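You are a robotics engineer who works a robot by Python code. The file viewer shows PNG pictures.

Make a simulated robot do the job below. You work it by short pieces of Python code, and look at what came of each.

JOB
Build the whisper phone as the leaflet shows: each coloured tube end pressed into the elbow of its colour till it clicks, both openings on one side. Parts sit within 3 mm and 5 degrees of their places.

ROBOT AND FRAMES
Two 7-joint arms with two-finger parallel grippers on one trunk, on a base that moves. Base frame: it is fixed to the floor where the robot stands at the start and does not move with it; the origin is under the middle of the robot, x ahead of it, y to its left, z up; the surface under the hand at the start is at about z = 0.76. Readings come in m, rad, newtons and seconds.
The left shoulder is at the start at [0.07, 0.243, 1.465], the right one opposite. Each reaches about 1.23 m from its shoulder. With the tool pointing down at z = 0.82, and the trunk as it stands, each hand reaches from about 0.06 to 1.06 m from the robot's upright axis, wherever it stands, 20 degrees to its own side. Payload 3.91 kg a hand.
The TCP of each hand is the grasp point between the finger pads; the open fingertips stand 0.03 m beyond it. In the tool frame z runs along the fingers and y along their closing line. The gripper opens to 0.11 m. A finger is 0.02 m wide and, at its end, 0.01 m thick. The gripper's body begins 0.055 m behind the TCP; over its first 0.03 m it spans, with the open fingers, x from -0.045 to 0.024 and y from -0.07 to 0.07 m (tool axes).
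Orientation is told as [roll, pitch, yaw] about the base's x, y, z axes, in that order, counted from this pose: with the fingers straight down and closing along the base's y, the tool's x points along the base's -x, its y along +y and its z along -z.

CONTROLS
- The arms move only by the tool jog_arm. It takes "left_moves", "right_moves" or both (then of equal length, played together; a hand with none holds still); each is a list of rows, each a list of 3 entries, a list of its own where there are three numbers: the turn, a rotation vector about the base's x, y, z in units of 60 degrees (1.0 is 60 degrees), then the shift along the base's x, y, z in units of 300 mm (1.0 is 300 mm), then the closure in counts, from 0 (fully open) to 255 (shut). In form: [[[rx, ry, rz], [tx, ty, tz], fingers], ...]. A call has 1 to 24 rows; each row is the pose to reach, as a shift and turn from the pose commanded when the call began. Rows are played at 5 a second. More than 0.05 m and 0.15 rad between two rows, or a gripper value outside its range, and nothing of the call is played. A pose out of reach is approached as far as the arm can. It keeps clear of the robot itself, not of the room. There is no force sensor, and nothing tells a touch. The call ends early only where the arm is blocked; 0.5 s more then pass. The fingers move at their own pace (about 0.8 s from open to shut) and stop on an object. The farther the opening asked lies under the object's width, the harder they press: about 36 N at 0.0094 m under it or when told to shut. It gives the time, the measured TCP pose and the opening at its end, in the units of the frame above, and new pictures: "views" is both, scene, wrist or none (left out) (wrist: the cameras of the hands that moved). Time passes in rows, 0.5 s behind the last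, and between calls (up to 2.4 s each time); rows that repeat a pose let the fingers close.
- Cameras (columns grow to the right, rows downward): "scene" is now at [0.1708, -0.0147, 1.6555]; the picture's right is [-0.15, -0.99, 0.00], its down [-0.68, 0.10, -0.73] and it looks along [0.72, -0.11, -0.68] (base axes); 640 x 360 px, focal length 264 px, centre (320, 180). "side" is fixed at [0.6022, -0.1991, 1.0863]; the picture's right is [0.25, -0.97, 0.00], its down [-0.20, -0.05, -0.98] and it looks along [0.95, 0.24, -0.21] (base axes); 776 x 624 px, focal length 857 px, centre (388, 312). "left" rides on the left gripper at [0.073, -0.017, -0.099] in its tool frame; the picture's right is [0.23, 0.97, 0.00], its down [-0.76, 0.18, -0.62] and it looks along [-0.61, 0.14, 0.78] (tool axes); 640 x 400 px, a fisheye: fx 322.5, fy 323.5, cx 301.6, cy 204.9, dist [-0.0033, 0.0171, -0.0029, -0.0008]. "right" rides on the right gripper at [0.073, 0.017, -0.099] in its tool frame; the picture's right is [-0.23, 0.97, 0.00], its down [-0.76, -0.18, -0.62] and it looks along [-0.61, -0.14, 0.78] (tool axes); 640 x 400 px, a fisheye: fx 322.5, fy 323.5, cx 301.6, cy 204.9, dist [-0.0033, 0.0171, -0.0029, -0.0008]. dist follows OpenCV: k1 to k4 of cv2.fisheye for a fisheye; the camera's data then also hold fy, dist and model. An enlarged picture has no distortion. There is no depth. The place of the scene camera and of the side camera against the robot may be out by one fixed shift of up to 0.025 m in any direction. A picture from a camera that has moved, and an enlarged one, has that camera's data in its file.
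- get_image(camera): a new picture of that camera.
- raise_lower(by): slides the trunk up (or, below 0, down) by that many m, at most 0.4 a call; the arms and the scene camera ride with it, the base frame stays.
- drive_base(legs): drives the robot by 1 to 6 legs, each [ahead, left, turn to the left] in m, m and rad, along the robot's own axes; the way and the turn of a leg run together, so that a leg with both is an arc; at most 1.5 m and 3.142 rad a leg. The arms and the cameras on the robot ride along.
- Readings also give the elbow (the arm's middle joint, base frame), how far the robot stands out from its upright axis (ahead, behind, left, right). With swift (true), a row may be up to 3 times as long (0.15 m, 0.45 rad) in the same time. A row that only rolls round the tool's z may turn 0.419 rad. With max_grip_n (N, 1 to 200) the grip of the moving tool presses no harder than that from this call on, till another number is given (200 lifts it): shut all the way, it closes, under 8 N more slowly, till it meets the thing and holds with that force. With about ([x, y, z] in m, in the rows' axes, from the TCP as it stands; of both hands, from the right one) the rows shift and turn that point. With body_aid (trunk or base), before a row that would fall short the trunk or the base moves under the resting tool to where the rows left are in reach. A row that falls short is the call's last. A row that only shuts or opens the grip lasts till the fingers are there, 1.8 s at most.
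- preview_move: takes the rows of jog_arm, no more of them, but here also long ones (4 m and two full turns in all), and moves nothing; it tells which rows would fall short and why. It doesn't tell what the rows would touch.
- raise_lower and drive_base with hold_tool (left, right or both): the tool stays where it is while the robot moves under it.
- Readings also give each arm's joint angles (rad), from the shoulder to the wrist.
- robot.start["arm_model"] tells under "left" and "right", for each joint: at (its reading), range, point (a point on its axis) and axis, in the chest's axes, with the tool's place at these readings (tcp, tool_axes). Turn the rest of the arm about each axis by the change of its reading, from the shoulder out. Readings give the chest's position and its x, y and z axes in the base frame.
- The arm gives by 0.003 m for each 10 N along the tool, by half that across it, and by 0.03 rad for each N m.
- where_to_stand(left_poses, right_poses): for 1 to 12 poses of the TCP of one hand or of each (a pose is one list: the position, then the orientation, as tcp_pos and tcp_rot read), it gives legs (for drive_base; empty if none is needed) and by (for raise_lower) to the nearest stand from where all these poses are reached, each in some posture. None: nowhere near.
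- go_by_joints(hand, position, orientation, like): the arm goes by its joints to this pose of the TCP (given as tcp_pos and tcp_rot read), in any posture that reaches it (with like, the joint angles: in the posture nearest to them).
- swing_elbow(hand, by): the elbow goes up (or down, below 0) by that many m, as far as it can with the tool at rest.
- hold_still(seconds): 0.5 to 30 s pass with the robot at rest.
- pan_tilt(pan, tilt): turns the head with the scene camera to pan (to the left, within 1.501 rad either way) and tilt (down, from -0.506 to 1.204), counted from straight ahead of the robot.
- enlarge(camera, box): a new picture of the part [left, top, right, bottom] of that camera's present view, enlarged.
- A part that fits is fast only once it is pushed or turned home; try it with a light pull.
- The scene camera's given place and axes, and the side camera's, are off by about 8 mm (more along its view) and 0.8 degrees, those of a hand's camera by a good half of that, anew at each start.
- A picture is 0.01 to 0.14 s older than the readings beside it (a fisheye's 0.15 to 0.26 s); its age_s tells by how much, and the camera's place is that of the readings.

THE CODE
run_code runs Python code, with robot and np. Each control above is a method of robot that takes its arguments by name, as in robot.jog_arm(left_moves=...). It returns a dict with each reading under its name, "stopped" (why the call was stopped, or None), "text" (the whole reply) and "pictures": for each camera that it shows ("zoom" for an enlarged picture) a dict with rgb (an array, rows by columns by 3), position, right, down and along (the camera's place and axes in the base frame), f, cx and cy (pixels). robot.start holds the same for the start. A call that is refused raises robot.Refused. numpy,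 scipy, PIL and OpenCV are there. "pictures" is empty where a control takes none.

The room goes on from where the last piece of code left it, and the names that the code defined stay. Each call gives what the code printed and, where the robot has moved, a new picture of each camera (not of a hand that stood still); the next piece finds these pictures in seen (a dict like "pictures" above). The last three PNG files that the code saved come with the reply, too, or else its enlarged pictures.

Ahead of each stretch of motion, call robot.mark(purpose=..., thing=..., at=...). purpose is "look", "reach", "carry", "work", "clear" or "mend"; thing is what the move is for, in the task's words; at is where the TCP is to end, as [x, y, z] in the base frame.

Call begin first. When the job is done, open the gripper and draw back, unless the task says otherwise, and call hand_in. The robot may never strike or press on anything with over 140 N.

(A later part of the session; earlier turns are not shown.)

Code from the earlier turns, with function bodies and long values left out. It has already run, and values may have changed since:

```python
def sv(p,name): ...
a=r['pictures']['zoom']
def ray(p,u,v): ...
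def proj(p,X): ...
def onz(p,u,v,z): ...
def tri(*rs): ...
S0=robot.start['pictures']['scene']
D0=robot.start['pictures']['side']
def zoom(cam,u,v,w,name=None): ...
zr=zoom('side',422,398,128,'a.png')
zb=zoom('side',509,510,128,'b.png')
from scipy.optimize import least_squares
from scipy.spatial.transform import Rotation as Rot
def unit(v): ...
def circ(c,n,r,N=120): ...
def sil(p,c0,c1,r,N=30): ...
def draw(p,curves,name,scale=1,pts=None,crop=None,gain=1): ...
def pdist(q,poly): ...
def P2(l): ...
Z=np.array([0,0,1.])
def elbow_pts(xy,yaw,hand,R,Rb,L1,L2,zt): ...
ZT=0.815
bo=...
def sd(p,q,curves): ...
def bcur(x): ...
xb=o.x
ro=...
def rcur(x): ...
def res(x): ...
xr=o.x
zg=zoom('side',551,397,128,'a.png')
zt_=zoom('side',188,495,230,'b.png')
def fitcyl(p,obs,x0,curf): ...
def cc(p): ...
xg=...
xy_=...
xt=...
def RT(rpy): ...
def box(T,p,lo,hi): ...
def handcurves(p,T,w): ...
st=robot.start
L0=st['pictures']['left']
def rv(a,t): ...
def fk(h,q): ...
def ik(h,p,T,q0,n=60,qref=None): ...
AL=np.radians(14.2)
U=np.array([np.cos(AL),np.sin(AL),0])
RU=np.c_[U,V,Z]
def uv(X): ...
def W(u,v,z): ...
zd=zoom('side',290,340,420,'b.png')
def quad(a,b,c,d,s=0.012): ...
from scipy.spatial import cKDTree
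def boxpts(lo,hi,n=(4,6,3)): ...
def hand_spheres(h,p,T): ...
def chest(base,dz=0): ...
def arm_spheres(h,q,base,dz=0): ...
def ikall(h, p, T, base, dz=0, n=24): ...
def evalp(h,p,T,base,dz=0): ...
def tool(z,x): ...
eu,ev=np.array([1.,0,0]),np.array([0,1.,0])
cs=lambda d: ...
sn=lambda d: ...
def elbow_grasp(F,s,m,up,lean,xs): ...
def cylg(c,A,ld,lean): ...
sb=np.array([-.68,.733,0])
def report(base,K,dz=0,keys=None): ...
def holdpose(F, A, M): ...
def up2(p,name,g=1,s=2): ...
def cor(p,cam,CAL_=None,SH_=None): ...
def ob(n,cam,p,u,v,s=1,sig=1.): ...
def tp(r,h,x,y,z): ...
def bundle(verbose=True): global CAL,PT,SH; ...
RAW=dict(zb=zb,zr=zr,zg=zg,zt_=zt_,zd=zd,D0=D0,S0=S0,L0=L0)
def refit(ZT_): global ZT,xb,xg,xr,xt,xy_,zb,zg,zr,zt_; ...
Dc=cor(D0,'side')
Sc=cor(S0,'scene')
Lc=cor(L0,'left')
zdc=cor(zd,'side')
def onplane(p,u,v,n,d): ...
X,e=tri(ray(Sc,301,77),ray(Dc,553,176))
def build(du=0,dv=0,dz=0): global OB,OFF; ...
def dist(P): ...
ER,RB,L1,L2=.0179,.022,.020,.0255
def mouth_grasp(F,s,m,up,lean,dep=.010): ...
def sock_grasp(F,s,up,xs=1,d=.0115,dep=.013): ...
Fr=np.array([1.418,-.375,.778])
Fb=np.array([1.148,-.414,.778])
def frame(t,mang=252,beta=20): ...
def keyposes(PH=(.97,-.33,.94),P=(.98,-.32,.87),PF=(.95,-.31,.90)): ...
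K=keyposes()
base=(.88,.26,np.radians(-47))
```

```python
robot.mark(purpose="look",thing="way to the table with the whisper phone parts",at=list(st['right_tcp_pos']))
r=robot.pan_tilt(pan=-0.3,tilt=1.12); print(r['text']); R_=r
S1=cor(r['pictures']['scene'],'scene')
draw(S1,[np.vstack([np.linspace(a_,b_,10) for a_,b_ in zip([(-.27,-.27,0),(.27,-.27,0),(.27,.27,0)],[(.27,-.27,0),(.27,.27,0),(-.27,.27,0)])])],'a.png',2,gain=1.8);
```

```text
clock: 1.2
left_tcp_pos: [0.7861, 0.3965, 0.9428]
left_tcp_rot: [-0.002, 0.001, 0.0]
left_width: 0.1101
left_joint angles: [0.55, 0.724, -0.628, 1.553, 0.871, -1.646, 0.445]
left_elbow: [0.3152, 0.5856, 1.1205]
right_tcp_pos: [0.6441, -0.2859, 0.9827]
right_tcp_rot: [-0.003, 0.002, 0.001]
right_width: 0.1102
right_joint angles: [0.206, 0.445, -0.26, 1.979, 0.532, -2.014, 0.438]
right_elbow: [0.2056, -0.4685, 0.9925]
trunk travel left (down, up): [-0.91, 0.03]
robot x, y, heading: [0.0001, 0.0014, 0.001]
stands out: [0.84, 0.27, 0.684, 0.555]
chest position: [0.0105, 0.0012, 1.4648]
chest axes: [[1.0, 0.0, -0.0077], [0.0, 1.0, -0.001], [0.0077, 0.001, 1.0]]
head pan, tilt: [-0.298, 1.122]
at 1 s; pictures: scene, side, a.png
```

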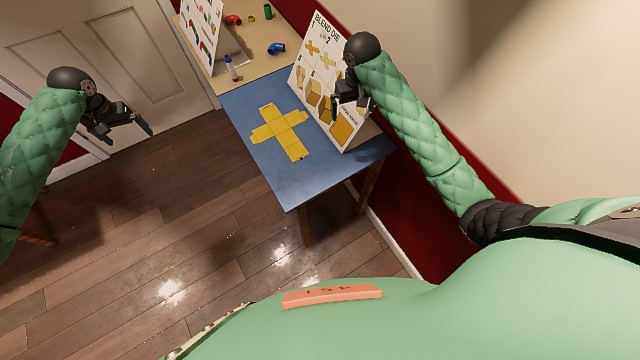

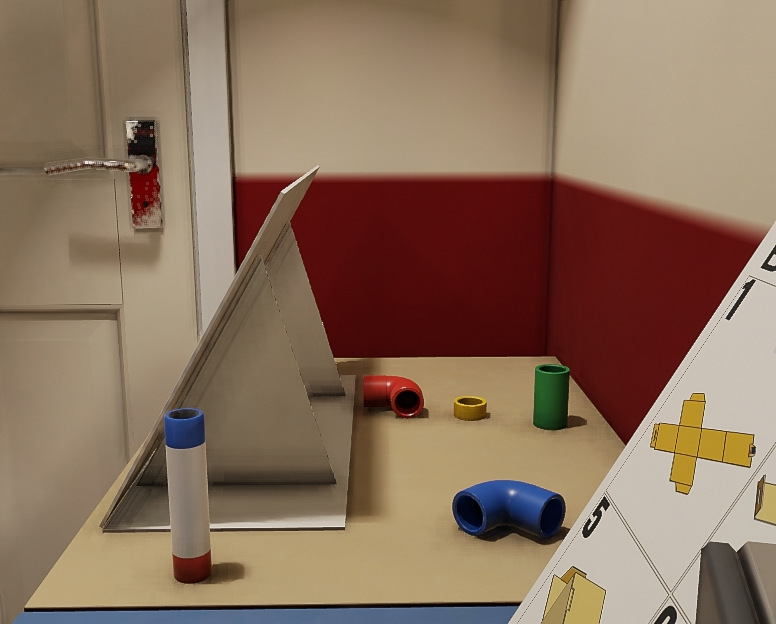

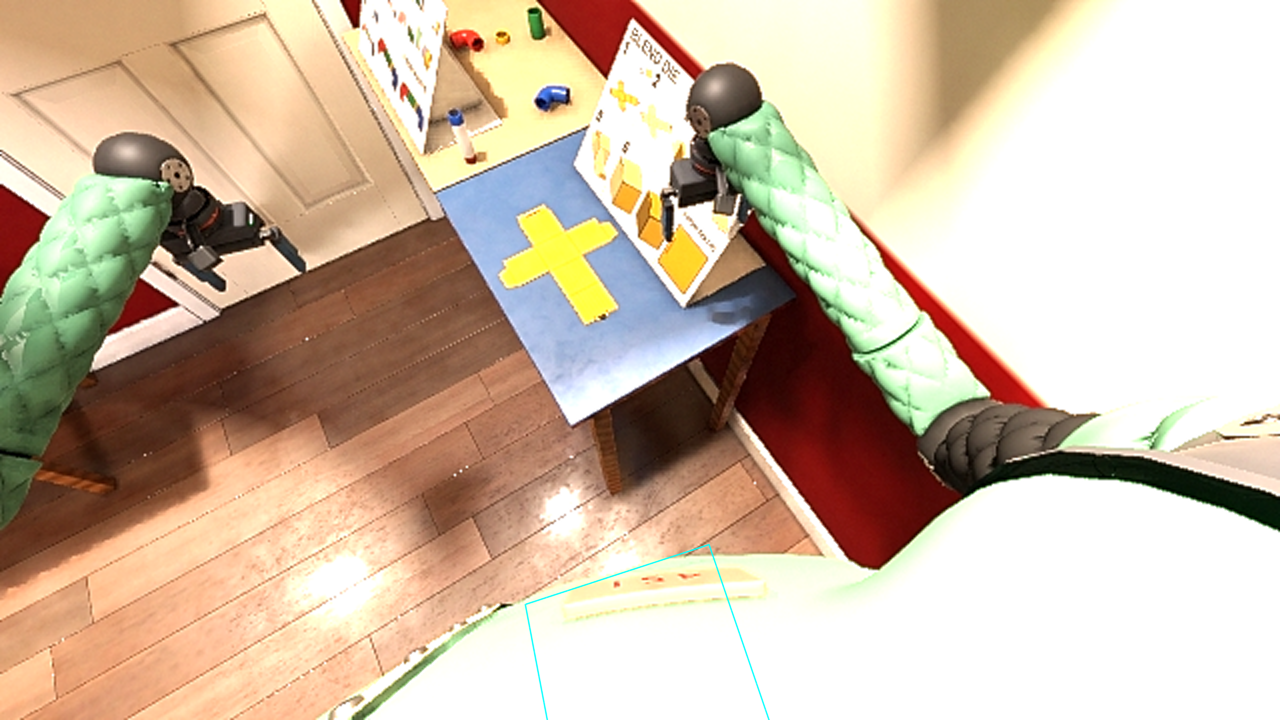

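```python
from scipy.interpolate import CubicSpline, PchipInterpolator
from scipy.spatial.transform import RotationSpline
def pose(h,r=None):
    r=r or R_; return np.array(r[h+'_tcp_pos']),RT(r[h+'_tcp_rot'])
def toW(pT): return RU@pT[0],RU@pT[1]
def toU(pT): return RU.T@pT[0],RU.T@pT[1]
def basenow(r=None):
    x,y,h=(r or R_)['robot x, y, heading']; p=uv([x,y,0]); return (p[0],p[1],h-AL)
def ang(A,B): return Rot.from_matrix(A@B.T).magnitude()
def path(wps,vmax=.04,wmax=.125,n=None):
    # smooth path through waypoints [(p,T),...]; returns list of poses without the first
    L=[max(np.linalg.norm(b[0]-a[0])/vmax,ang(a[1],b[1])/wmax,1e-3) for a,b in zip(wps[:-1],wps[1:])]; t=np.r_[0,np.cumsum(L)]
    ps=PchipInterpolator(t,np.array([w[0] for w in wps])); rs=RotationSpline(t,Rot.from_matrix([w[1] for w in wps]))
    tt=np.linspace(0,t[-1],400); Pp=ps(tt); Rr=rs(tt); ds=np.maximum(np.linalg.norm(np.diff(Pp,axis=0),axis=1)/vmax,(Rr[1:]*Rr[:-1].inv()).magnitude()/wmax)+1e-9; s=np.r_[0,np.cumsum(ds)]
    N=n or max(int(np.ceil(s[-1]+1.2)),2); w=np.ones(N)
    if N>=5: w[0]=.5;w[-1]=.35;w[-2]=.8
    elif N>=2: w[-1]=.6
    ti=np.interp(np.cumsum(w)/w.sum()*s[-1],s,tt)
    return [(ps(x),rs(x).as_matrix()) for x in ti]
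def cnt(w): return int(round(255*(1-w/.11)))
GR={'left':0,'right':0}
def mkrows(h,poses,g=None,ref=None):
    p0,T0=ref or pose(h); g=GR[h] if g is None else g
    gs=g if np.ndim(g) else [g]*len(poses)
    return [[(Rot.from_matrix(T@T0.T).as_rotvec()/(np.pi/3)).tolist(),((p-p0)/.3).tolist(),int(k)] for (p,T),k in zip(poses,gs)]
def brief(r):
    print('t',r['clock'],'stopped',r['stopped'])
    for h in('left','right'): print(h,'uvz',uv(r[h+'_tcp_pos']),'rot',r[h+'_tcp_rot'],'w',r[h+'_width'],'q',r[h+'_joint angles'],'elb',uv(r[h+'_elbow']))
def jog(L=None,R=None,gl=None,gr=None,refl=None,refr=None,**kw):
    global R_
    a_={}
    if L is not None: a_['left_moves']=mkrows('left',L,gl,refl); 
    if R is not None: a_['right_moves']=mkrows('right',R,gr,refr)
    r=robot.jog_arm(**a_,**kw); R_=r
    for h,P_ in(('left',L),('right',R)):
        if P_ is not None:
            GR[h]=a_[h+'_moves'][-1][2]; p,T=pose(h); print(h,'err mm',uv(p-P_[-1][0])*1000,'deg',np.degrees(uv(Rot.from_matrix(T@P_[-1][1].T).as_rotvec())).round(2))
    brief(r); return r
def prev(L=None,R=None,gl=None,gr=None):
    a_={}
    if L is not None: a_['left_moves']=mkrows('left',L,gl)
    if R is not None: a_['right_moves']=mkrows('right',R,gr)
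    print(robot.preview_move(**a_)['text'])
def holdpose(F,A,M): return F-A*.013-M*.016,tool(M,-A)
BASE=(.89,.26,np.radians(-48))
def move_with(pT,b0,b1):
    R=rv(Z,b1[2]-b0[2]); return R@(pT[0]-np.array([b0[0],b0[1],0]))+np.array([b1[0],b1[1],0]),R@pT[1]
Ah,M,uph=frame(25); PH=np.array([.97,-.33,.94])
Lw=holdpose(PH-M*.17+np.array([.04,0,.04]),Ah,M); print('wait',Lw[0])
b0=basenow(); Lw0=move_with(Lw,BASE,b0); print(toW(Lw0))
for a_ in evalp('left',*Lw,BASE): print(a_[0],a_[1].round(2),round(a_[3],3))
pl_=path([pose('left'),toW(Lw0)]); print(len(pl_)); prev(L=pl_)
qL=[a_ for a_ in evalp('left',*Lw,BASE) if a_[0]==40][0][1]; qR=np.array(R_['right_joint angles'])
def arc(b,leg,t):
    th=leg[2]*t; d=np.array([leg[0],leg[1],0])*t
    if abs(th)>1e-6: d=np.array([[np.sin(th),-(1-np.cos(th)),0],[1-np.cos(th),np.sin(th),0],[0,0,0]])@d/th
    d=rv(Z,b[2])@d; return (b[0]+d[0],b[1]+d[1],b[2]+th)
def legto(b,b1):
    th=b1[2]-b[2]; d=(rv(Z,-b[2])@np.array([b1[0]-b[0],b1[1]-b[1],0]))[:2]
    if abs(th)>1e-6: d=np.linalg.solve(np.array([[np.sin(th),-(1-np.cos(th))],[1-np.cos(th),np.sin(th)]])/th,d)
    return [d[0],d[1],th]
for mids in([],[(.35,.25,b0[2])],[(.40,.27,np.radians(-22))]):
    bs=[b0]+mids+[BASE]; print('via',mids)
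    for ba,bb in zip(bs[:-1],bs[1:]):
        leg=legto(ba,bb); out=[]
        for t in np.linspace(0,1,9):
            bt=arc(ba,leg,t); c=[]
            for h,q,pT in(('left',qL,Lw0),('right',qR,toU(pose('right')))):
                P,rad,_=arm_spheres(h,q,bt); P2_,r2=hand_spheres(h,*move_with(pT,b0,bt)); c+=[(dist(P)-rad).min(),(dist(P2_)-r2).min()]
            c.append(min(np.hypot(bt[0]-x,bt[1]-y) for x,y in[(.48,-.165),(1.016,-.17),(1.09,-.17)])); out.append(c)
        print(np.round(leg,3)); print(np.array(out).T.round(3))
```

```text
wait [ 1.0534 -0.1583  1.0385]
(array([ 0.4205, -0.1567,  1.0385]), array([[-0.8568,  0.2105,  0.4707],
       [-0.3288,  0.48  , -0.8133],
       [-0.3971, -0.8517, -0.342 ]]))
-10 [-0.31  0.07 -0.63  2.27  0.46 -0.89  0.55] 0.243
0 [-0.21  0.18 -0.73  2.27  0.39 -0.82  0.75] 0.243
10 [-0.1   0.29 -0.84  2.27  0.3  -0.77  0.97] 0.243
20 [ 0.03  0.39 -0.97  2.27  0.19 -0.73  1.2 ] 0.243
30 [ 0.17  0.46 -1.11  2.27  0.06 -0.71  1.45] 0.243
40 [ 0.33  0.52 -1.27  2.27 -0.07 -0.71  1.7 ] 0.243
50 [ 0.5   0.55 -1.45  2.27 -0.19 -0.73  1.95] 0.2
60 [ 0.68  0.56 -1.63  2.27 -0.3  -0.77  2.18] 0.155
70 [ 0.86  0.53 -1.8   2.27 -0.39 -0.82  2.39] 0.122
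80 [ 1.02  0.49 -1.97  2.27 -0.46 -0.89  2.59] 0.102
90 [ 1.17  0.42 -2.12  2.27 -0.5  -0.96  2.77] 0.095
100 [ 1.31  0.33 -2.26  2.27 -0.53 -1.04  2.94] 0.102
18
every row is in reach
via []
[ 0.638  0.691 -0.591]
[[0.313 0.301 0.307 0.314 0.319 0.322 0.323 0.284 0.243]
 [0.258 0.239 0.239 0.24  0.241 0.242 0.243 0.187 0.139]
 [0.012 0.068 0.115 0.124 0.136 0.152 0.156 0.147 0.132]
 [0.042 0.059 0.071 0.079 0.084 0.083 0.079 0.099 0.082]
 [0.508 0.442 0.392 0.365 0.366 0.395 0.447 0.492 0.448]]
via [(0.35, 0.25, np.float64(-0.24683675378319478))]
[0.278 0.327 0.   ]
[[0.313 0.308 0.308 0.315 0.327 0.34  0.356 0.373 0.392]
 [0.258 0.245 0.24  0.24  0.245 0.254 0.266 0.28  0.298]
 [0.012 0.043 0.074 0.106 0.137 0.157 0.168 0.168 0.161]
 [0.042 0.07  0.097 0.124 0.151 0.178 0.205 0.233 0.218]
 [0.508 0.478 0.454 0.435 0.421 0.414 0.414 0.421 0.435]]
[ 0.464  0.291 -0.591]
[[0.392 0.389 0.384 0.376 0.366 0.354 0.323 0.281 0.243]
 [0.298 0.294 0.288 0.28  0.271 0.262 0.221 0.179 0.139]
 [0.161 0.161 0.161 0.161 0.157 0.143 0.138 0.139 0.132]
 [0.218 0.182 0.144 0.104 0.066 0.042 0.05  0.061 0.082]
 [0.435 0.438 0.448 0.462 0.481 0.504 0.526 0.486 0.448]]
via [(0.4, 0.27, np.float64(-0.3839724354387525))]
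[ 0.297  0.38  -0.137]
[[0.313 0.307 0.307 0.314 0.324 0.337 0.349 0.364 0.378]
 [0.258 0.245 0.239 0.24  0.244 0.25  0.259 0.27  0.283]
 [0.012 0.047 0.082 0.116 0.149 0.161 0.174 0.173 0.164]
 [0.042 0.065 0.088 0.11  0.132 0.153 0.173 0.193 0.212]
 [0.508 0.477 0.451 0.432 0.419 0.413 0.416 0.425 0.442]]
[ 0.411  0.275 -0.454]
[[0.378 0.374 0.369 0.362 0.354 0.345 0.311 0.275 0.243]
 [0.283 0.279 0.275 0.269 0.262 0.249 0.209 0.172 0.139]
 [0.164 0.161 0.161 0.161 0.161 0.155 0.148 0.145 0.132]
 [0.212 0.176 0.14  0.106 0.078 0.064 0.068 0.069 0.082]
 [0.442 0.446 0.455 0.469 0.487 0.509 0.516 0.481 0.448]]
at 1 s; pictures: scene, side
```

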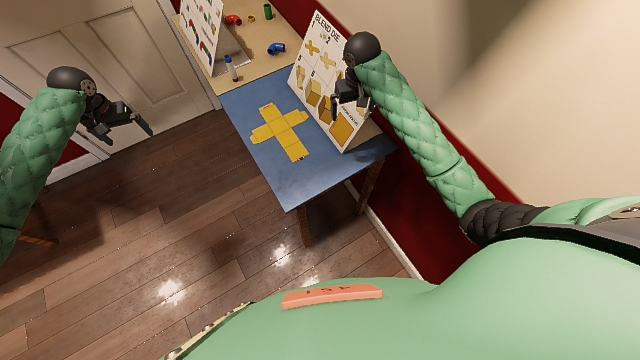

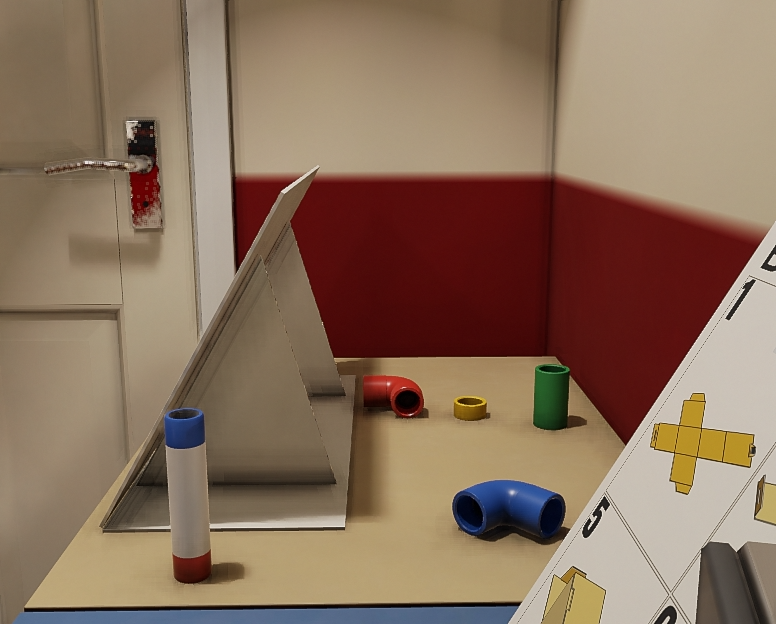

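```python
robot.mark(purpose="reach",thing="red elbow (left hand ready to take it)",at=toW(Lw0)[0].tolist())
r=jog(L=pl_,gl=np.linspace(0,cnt(.065),len(pl_)).round())
```

```text
left err mm [-1.1482 -1.7862  1.147 ] deg [ 0.32 -0.06 -0.01]
t 6.0 stopped None
left uvz [ 0.368  -0.2568  1.0396] rot [-1.183, -0.41, 0.364] w 0.065 q [-0.185, 0.22, -0.77, 2.279, 0.342, -0.808, 0.824] elb [0.0788 0.326  0.9353]
right uvz [ 0.5522 -0.4372  0.9823] rot [-0.001, 0.002, 0.001] w 0.1102 q [0.211, 0.443, -0.264, 1.97, 0.531, -2.014, 0.438] elb [ 0.0881 -0.5025  0.9881]
at 6 s; pictures: scene, left, side
```

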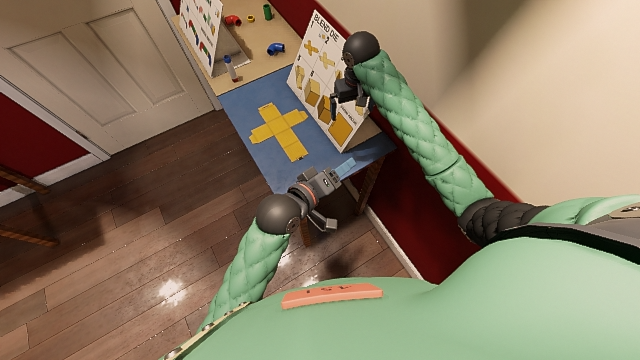

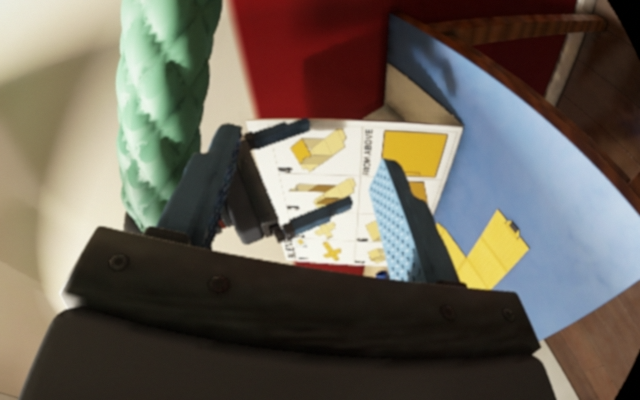

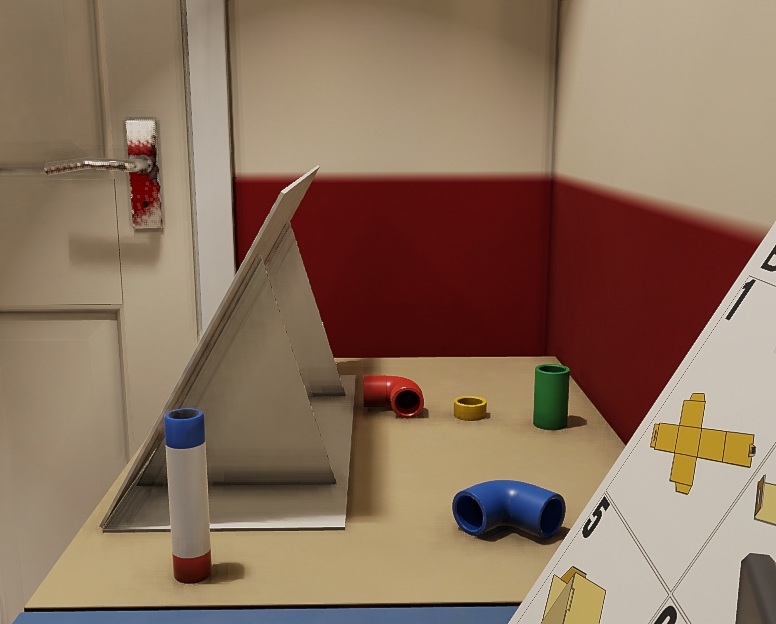

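```python
b0=basenow(); mid=(.40,.27,np.radians(-22))
legs=[legto(b0,mid),legto(mid,BASE)]; print(legs)
robot.mark(purpose="reach",thing="red elbow (drive up to the table)",at=(RU@move_with(toU(pose('right')),b0,BASE)[0]).tolist())
r=robot.drive_base(legs=[[float(x) for x in l] for l in legs]); R_=r; brief(r); print(r['text']); print(basenow(),np.degrees(basenow()[2]))
```

```text
[[np.float64(0.2967412950033538), np.float64(0.37965547775132114), np.float64(-0.1371356816555577)], [np.float64(0.410634475561996), np.float64(0.27521623366562), np.float64(-0.45378560551852576)]]
t 11.8 stopped None
left uvz [ 1.0534 -0.1459  1.0389] rot [-1.188, -0.407, -0.221] w 0.065 q [-0.187, 0.22, -0.77, 2.279, 0.342, -0.805, 0.824] elb [1.1355 0.4999 0.9352]
right uvz [ 1.1078 -0.3971  0.9832] rot [-0.001, 0.002, -0.588] w 0.1102 q [0.209, 0.445, -0.262, 1.974, 0.532, -2.014, 0.438] elb [ 0.6851 -0.1954  0.9926]
clock: 11.8
left_tcp_pos: [1.057, 0.117, 1.0389]
left_tcp_rot: [-1.188, -0.407, -0.221]
left_width: 0.065
left_joint angles: [-0.187, 0.22, -0.77, 2.279, 0.342, -0.805, 0.824]
left_elbow: [0.9782, 0.7632, 0.9352]
right_tcp_pos: [1.1714, -0.1132, 0.9832]
right_tcp_rot: [-0.001, 0.002, -0.588]
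right_width: 0.1102
right_joint angles: [0.209, 0.445, -0.262, 1.974, 0.532, -2.014, 0.438]
right_elbow: [0.7121, -0.0214, 0.9926]
trunk travel left (down, up): [-0.91, 0.03]
robot x, y, heading: [0.7969, 0.4835, -0.583]
stands out: [0.707, 0.27, 0.429, 0.557]
chest position: [0.801, 0.4747, 1.4646]
chest axes: [[0.8332, -0.553, -0.0058], [0.553, 0.8332, 0.0008], [0.0044, -0.0038, 1.0]]
head pan, tilt: [-0.298, 1.122]
(np.float64(0.8911571204038372), np.float64(0.27324137086748185), np.float64(-0.8308367537831948)) -47.60343945612699
at 12 s; pictures: scene, right, left, side
```

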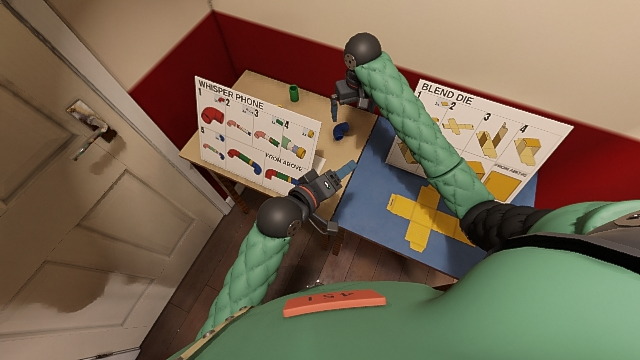

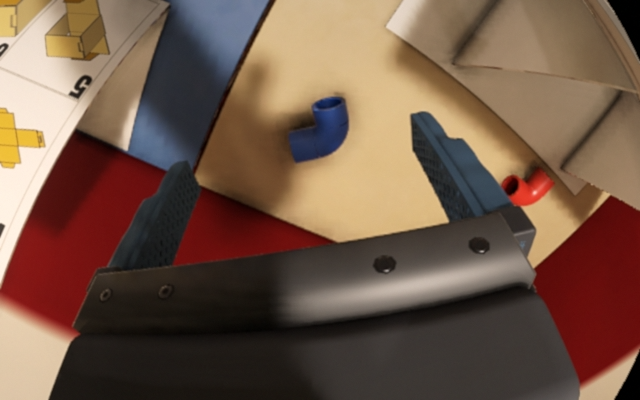

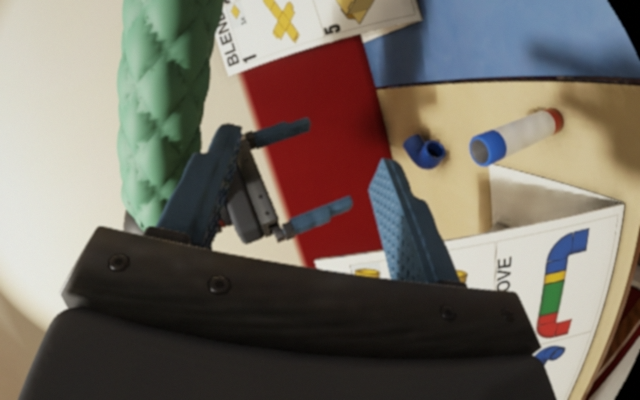

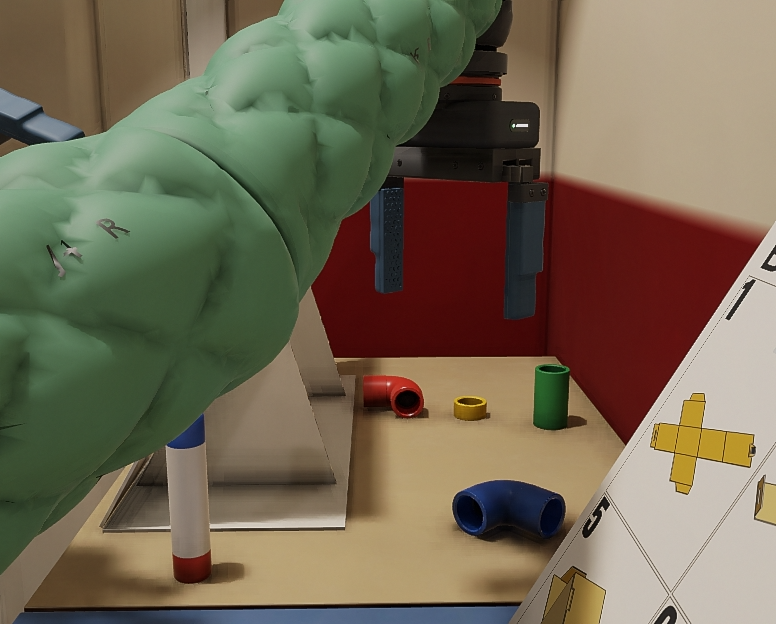

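```python
def enl(cam,box,name=None,g=1,s=2):
    p=robot.enlarge(camera=cam,box=[int(x) for x in box])['pictures']['zoom']
    if name: up2(p,name,g,s)
    return p
st2=R_
e1=enl('side',[360,170,560,330],'a.png',1.8); e2=enl('right',[270,80,370,180],'b.png',1.5); e3=enl('scene',[185,70,365,200],'c.png')
```

```text
at 12 s; pictures: a.png, b.png, c.png
```

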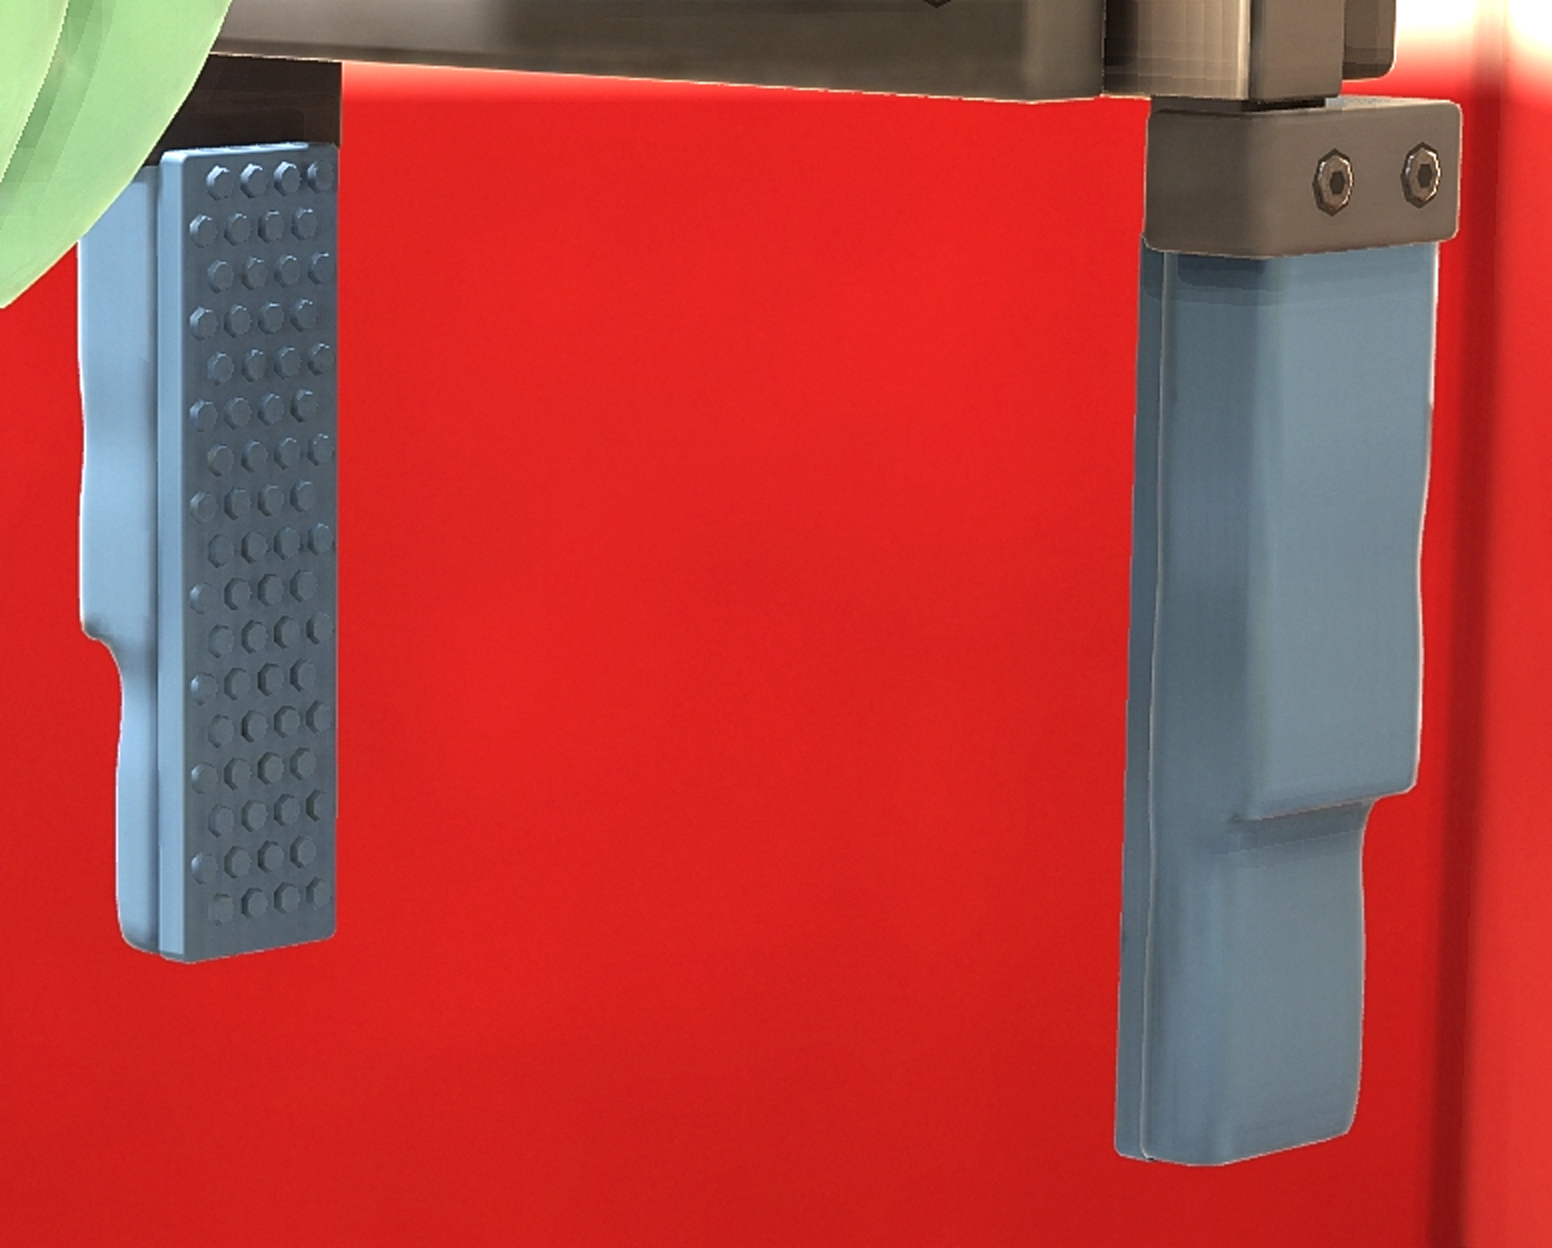

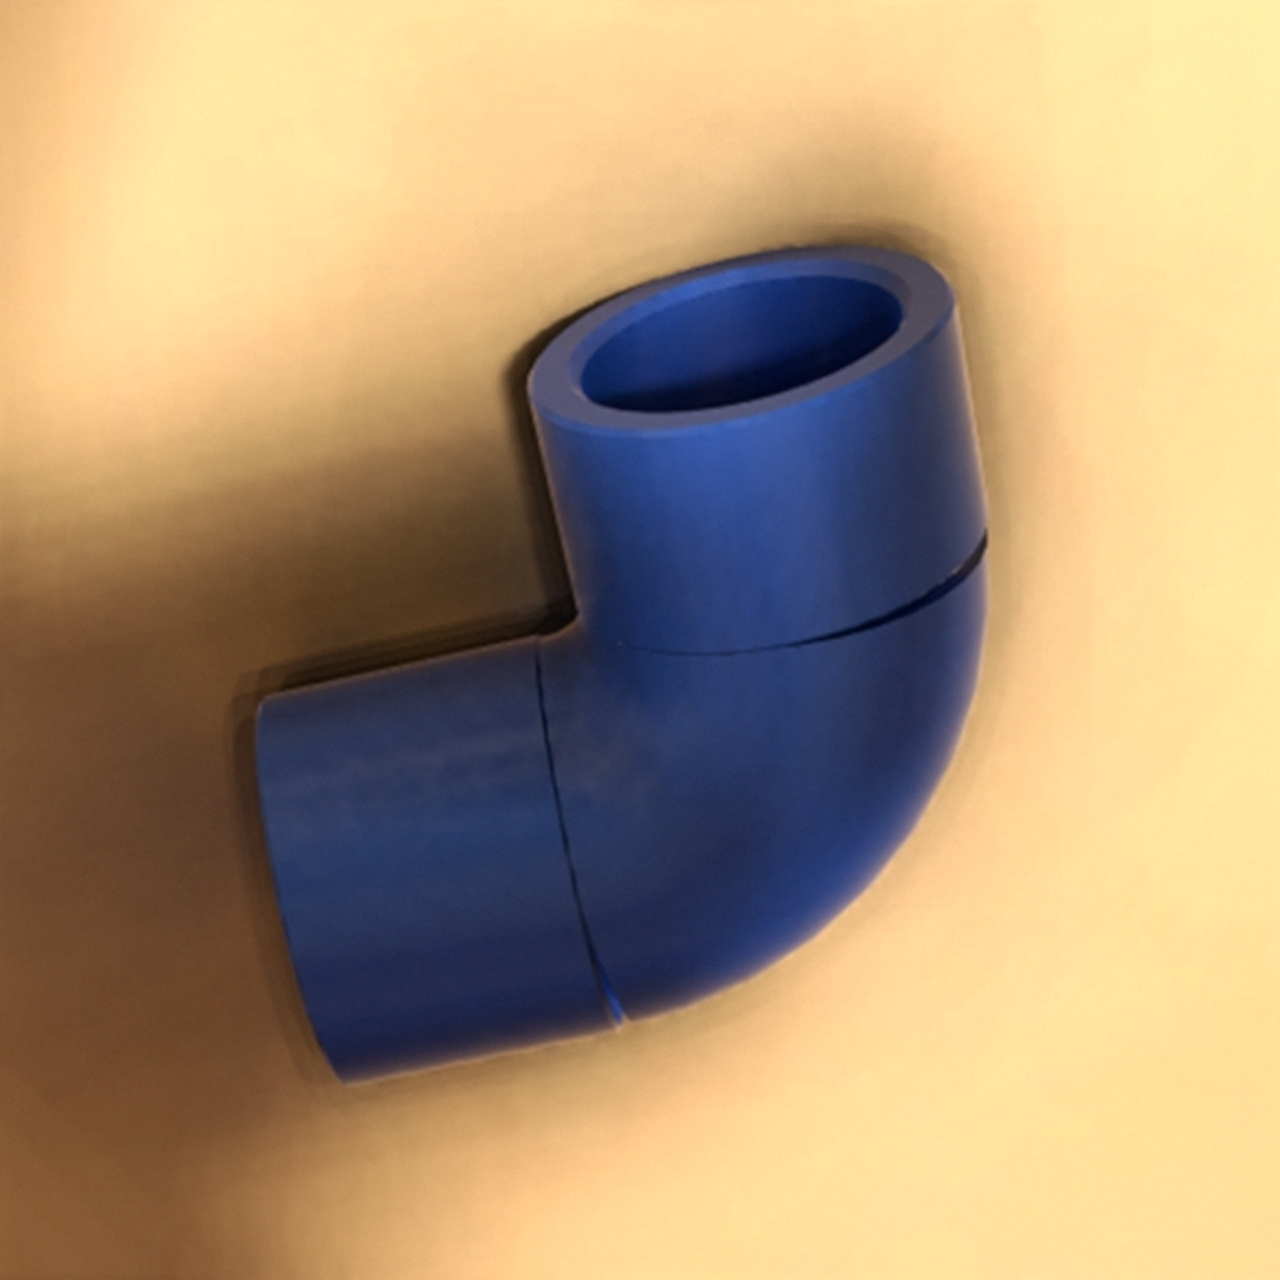

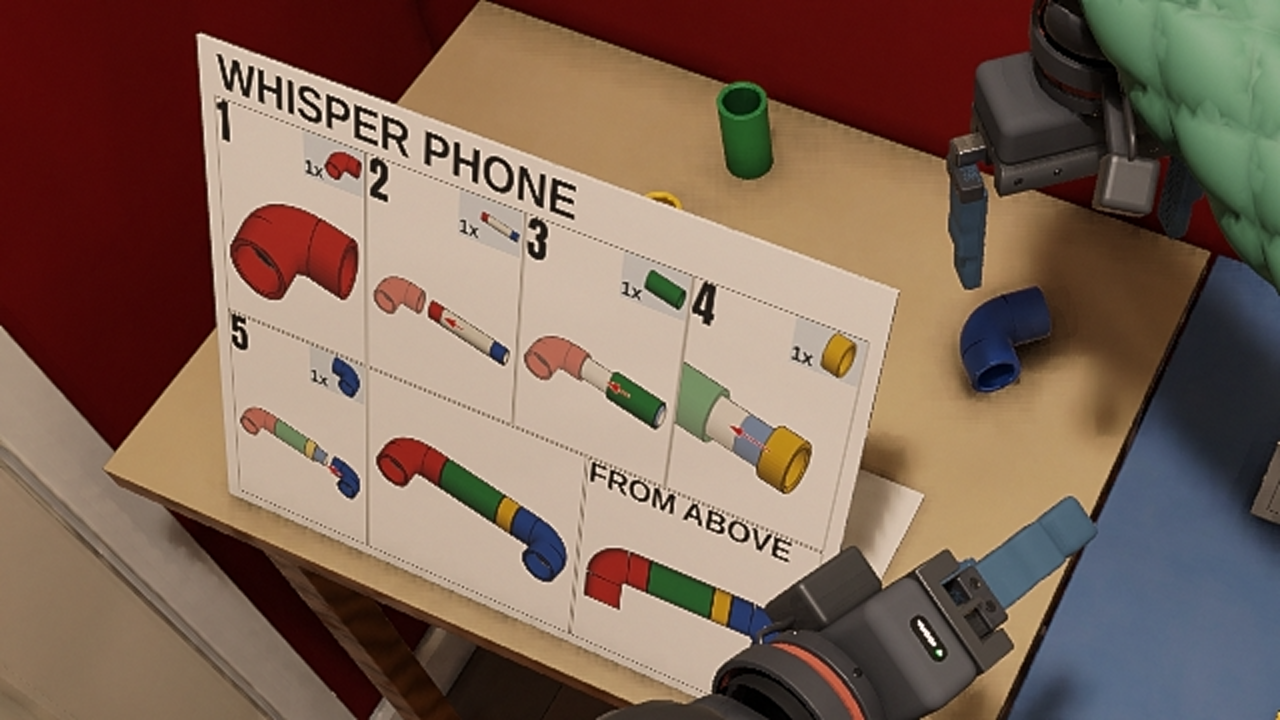

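```python
e4=enl('right',[490,140,600,230],'a.png',1.2); e5=enl('left',[395,85,575,195],'b.png',1.2); e6=enl('left',[260,100,380,230],'c.png',1.5)
```

```text
at 12 s; pictures: a.png, b.png, c.png
```

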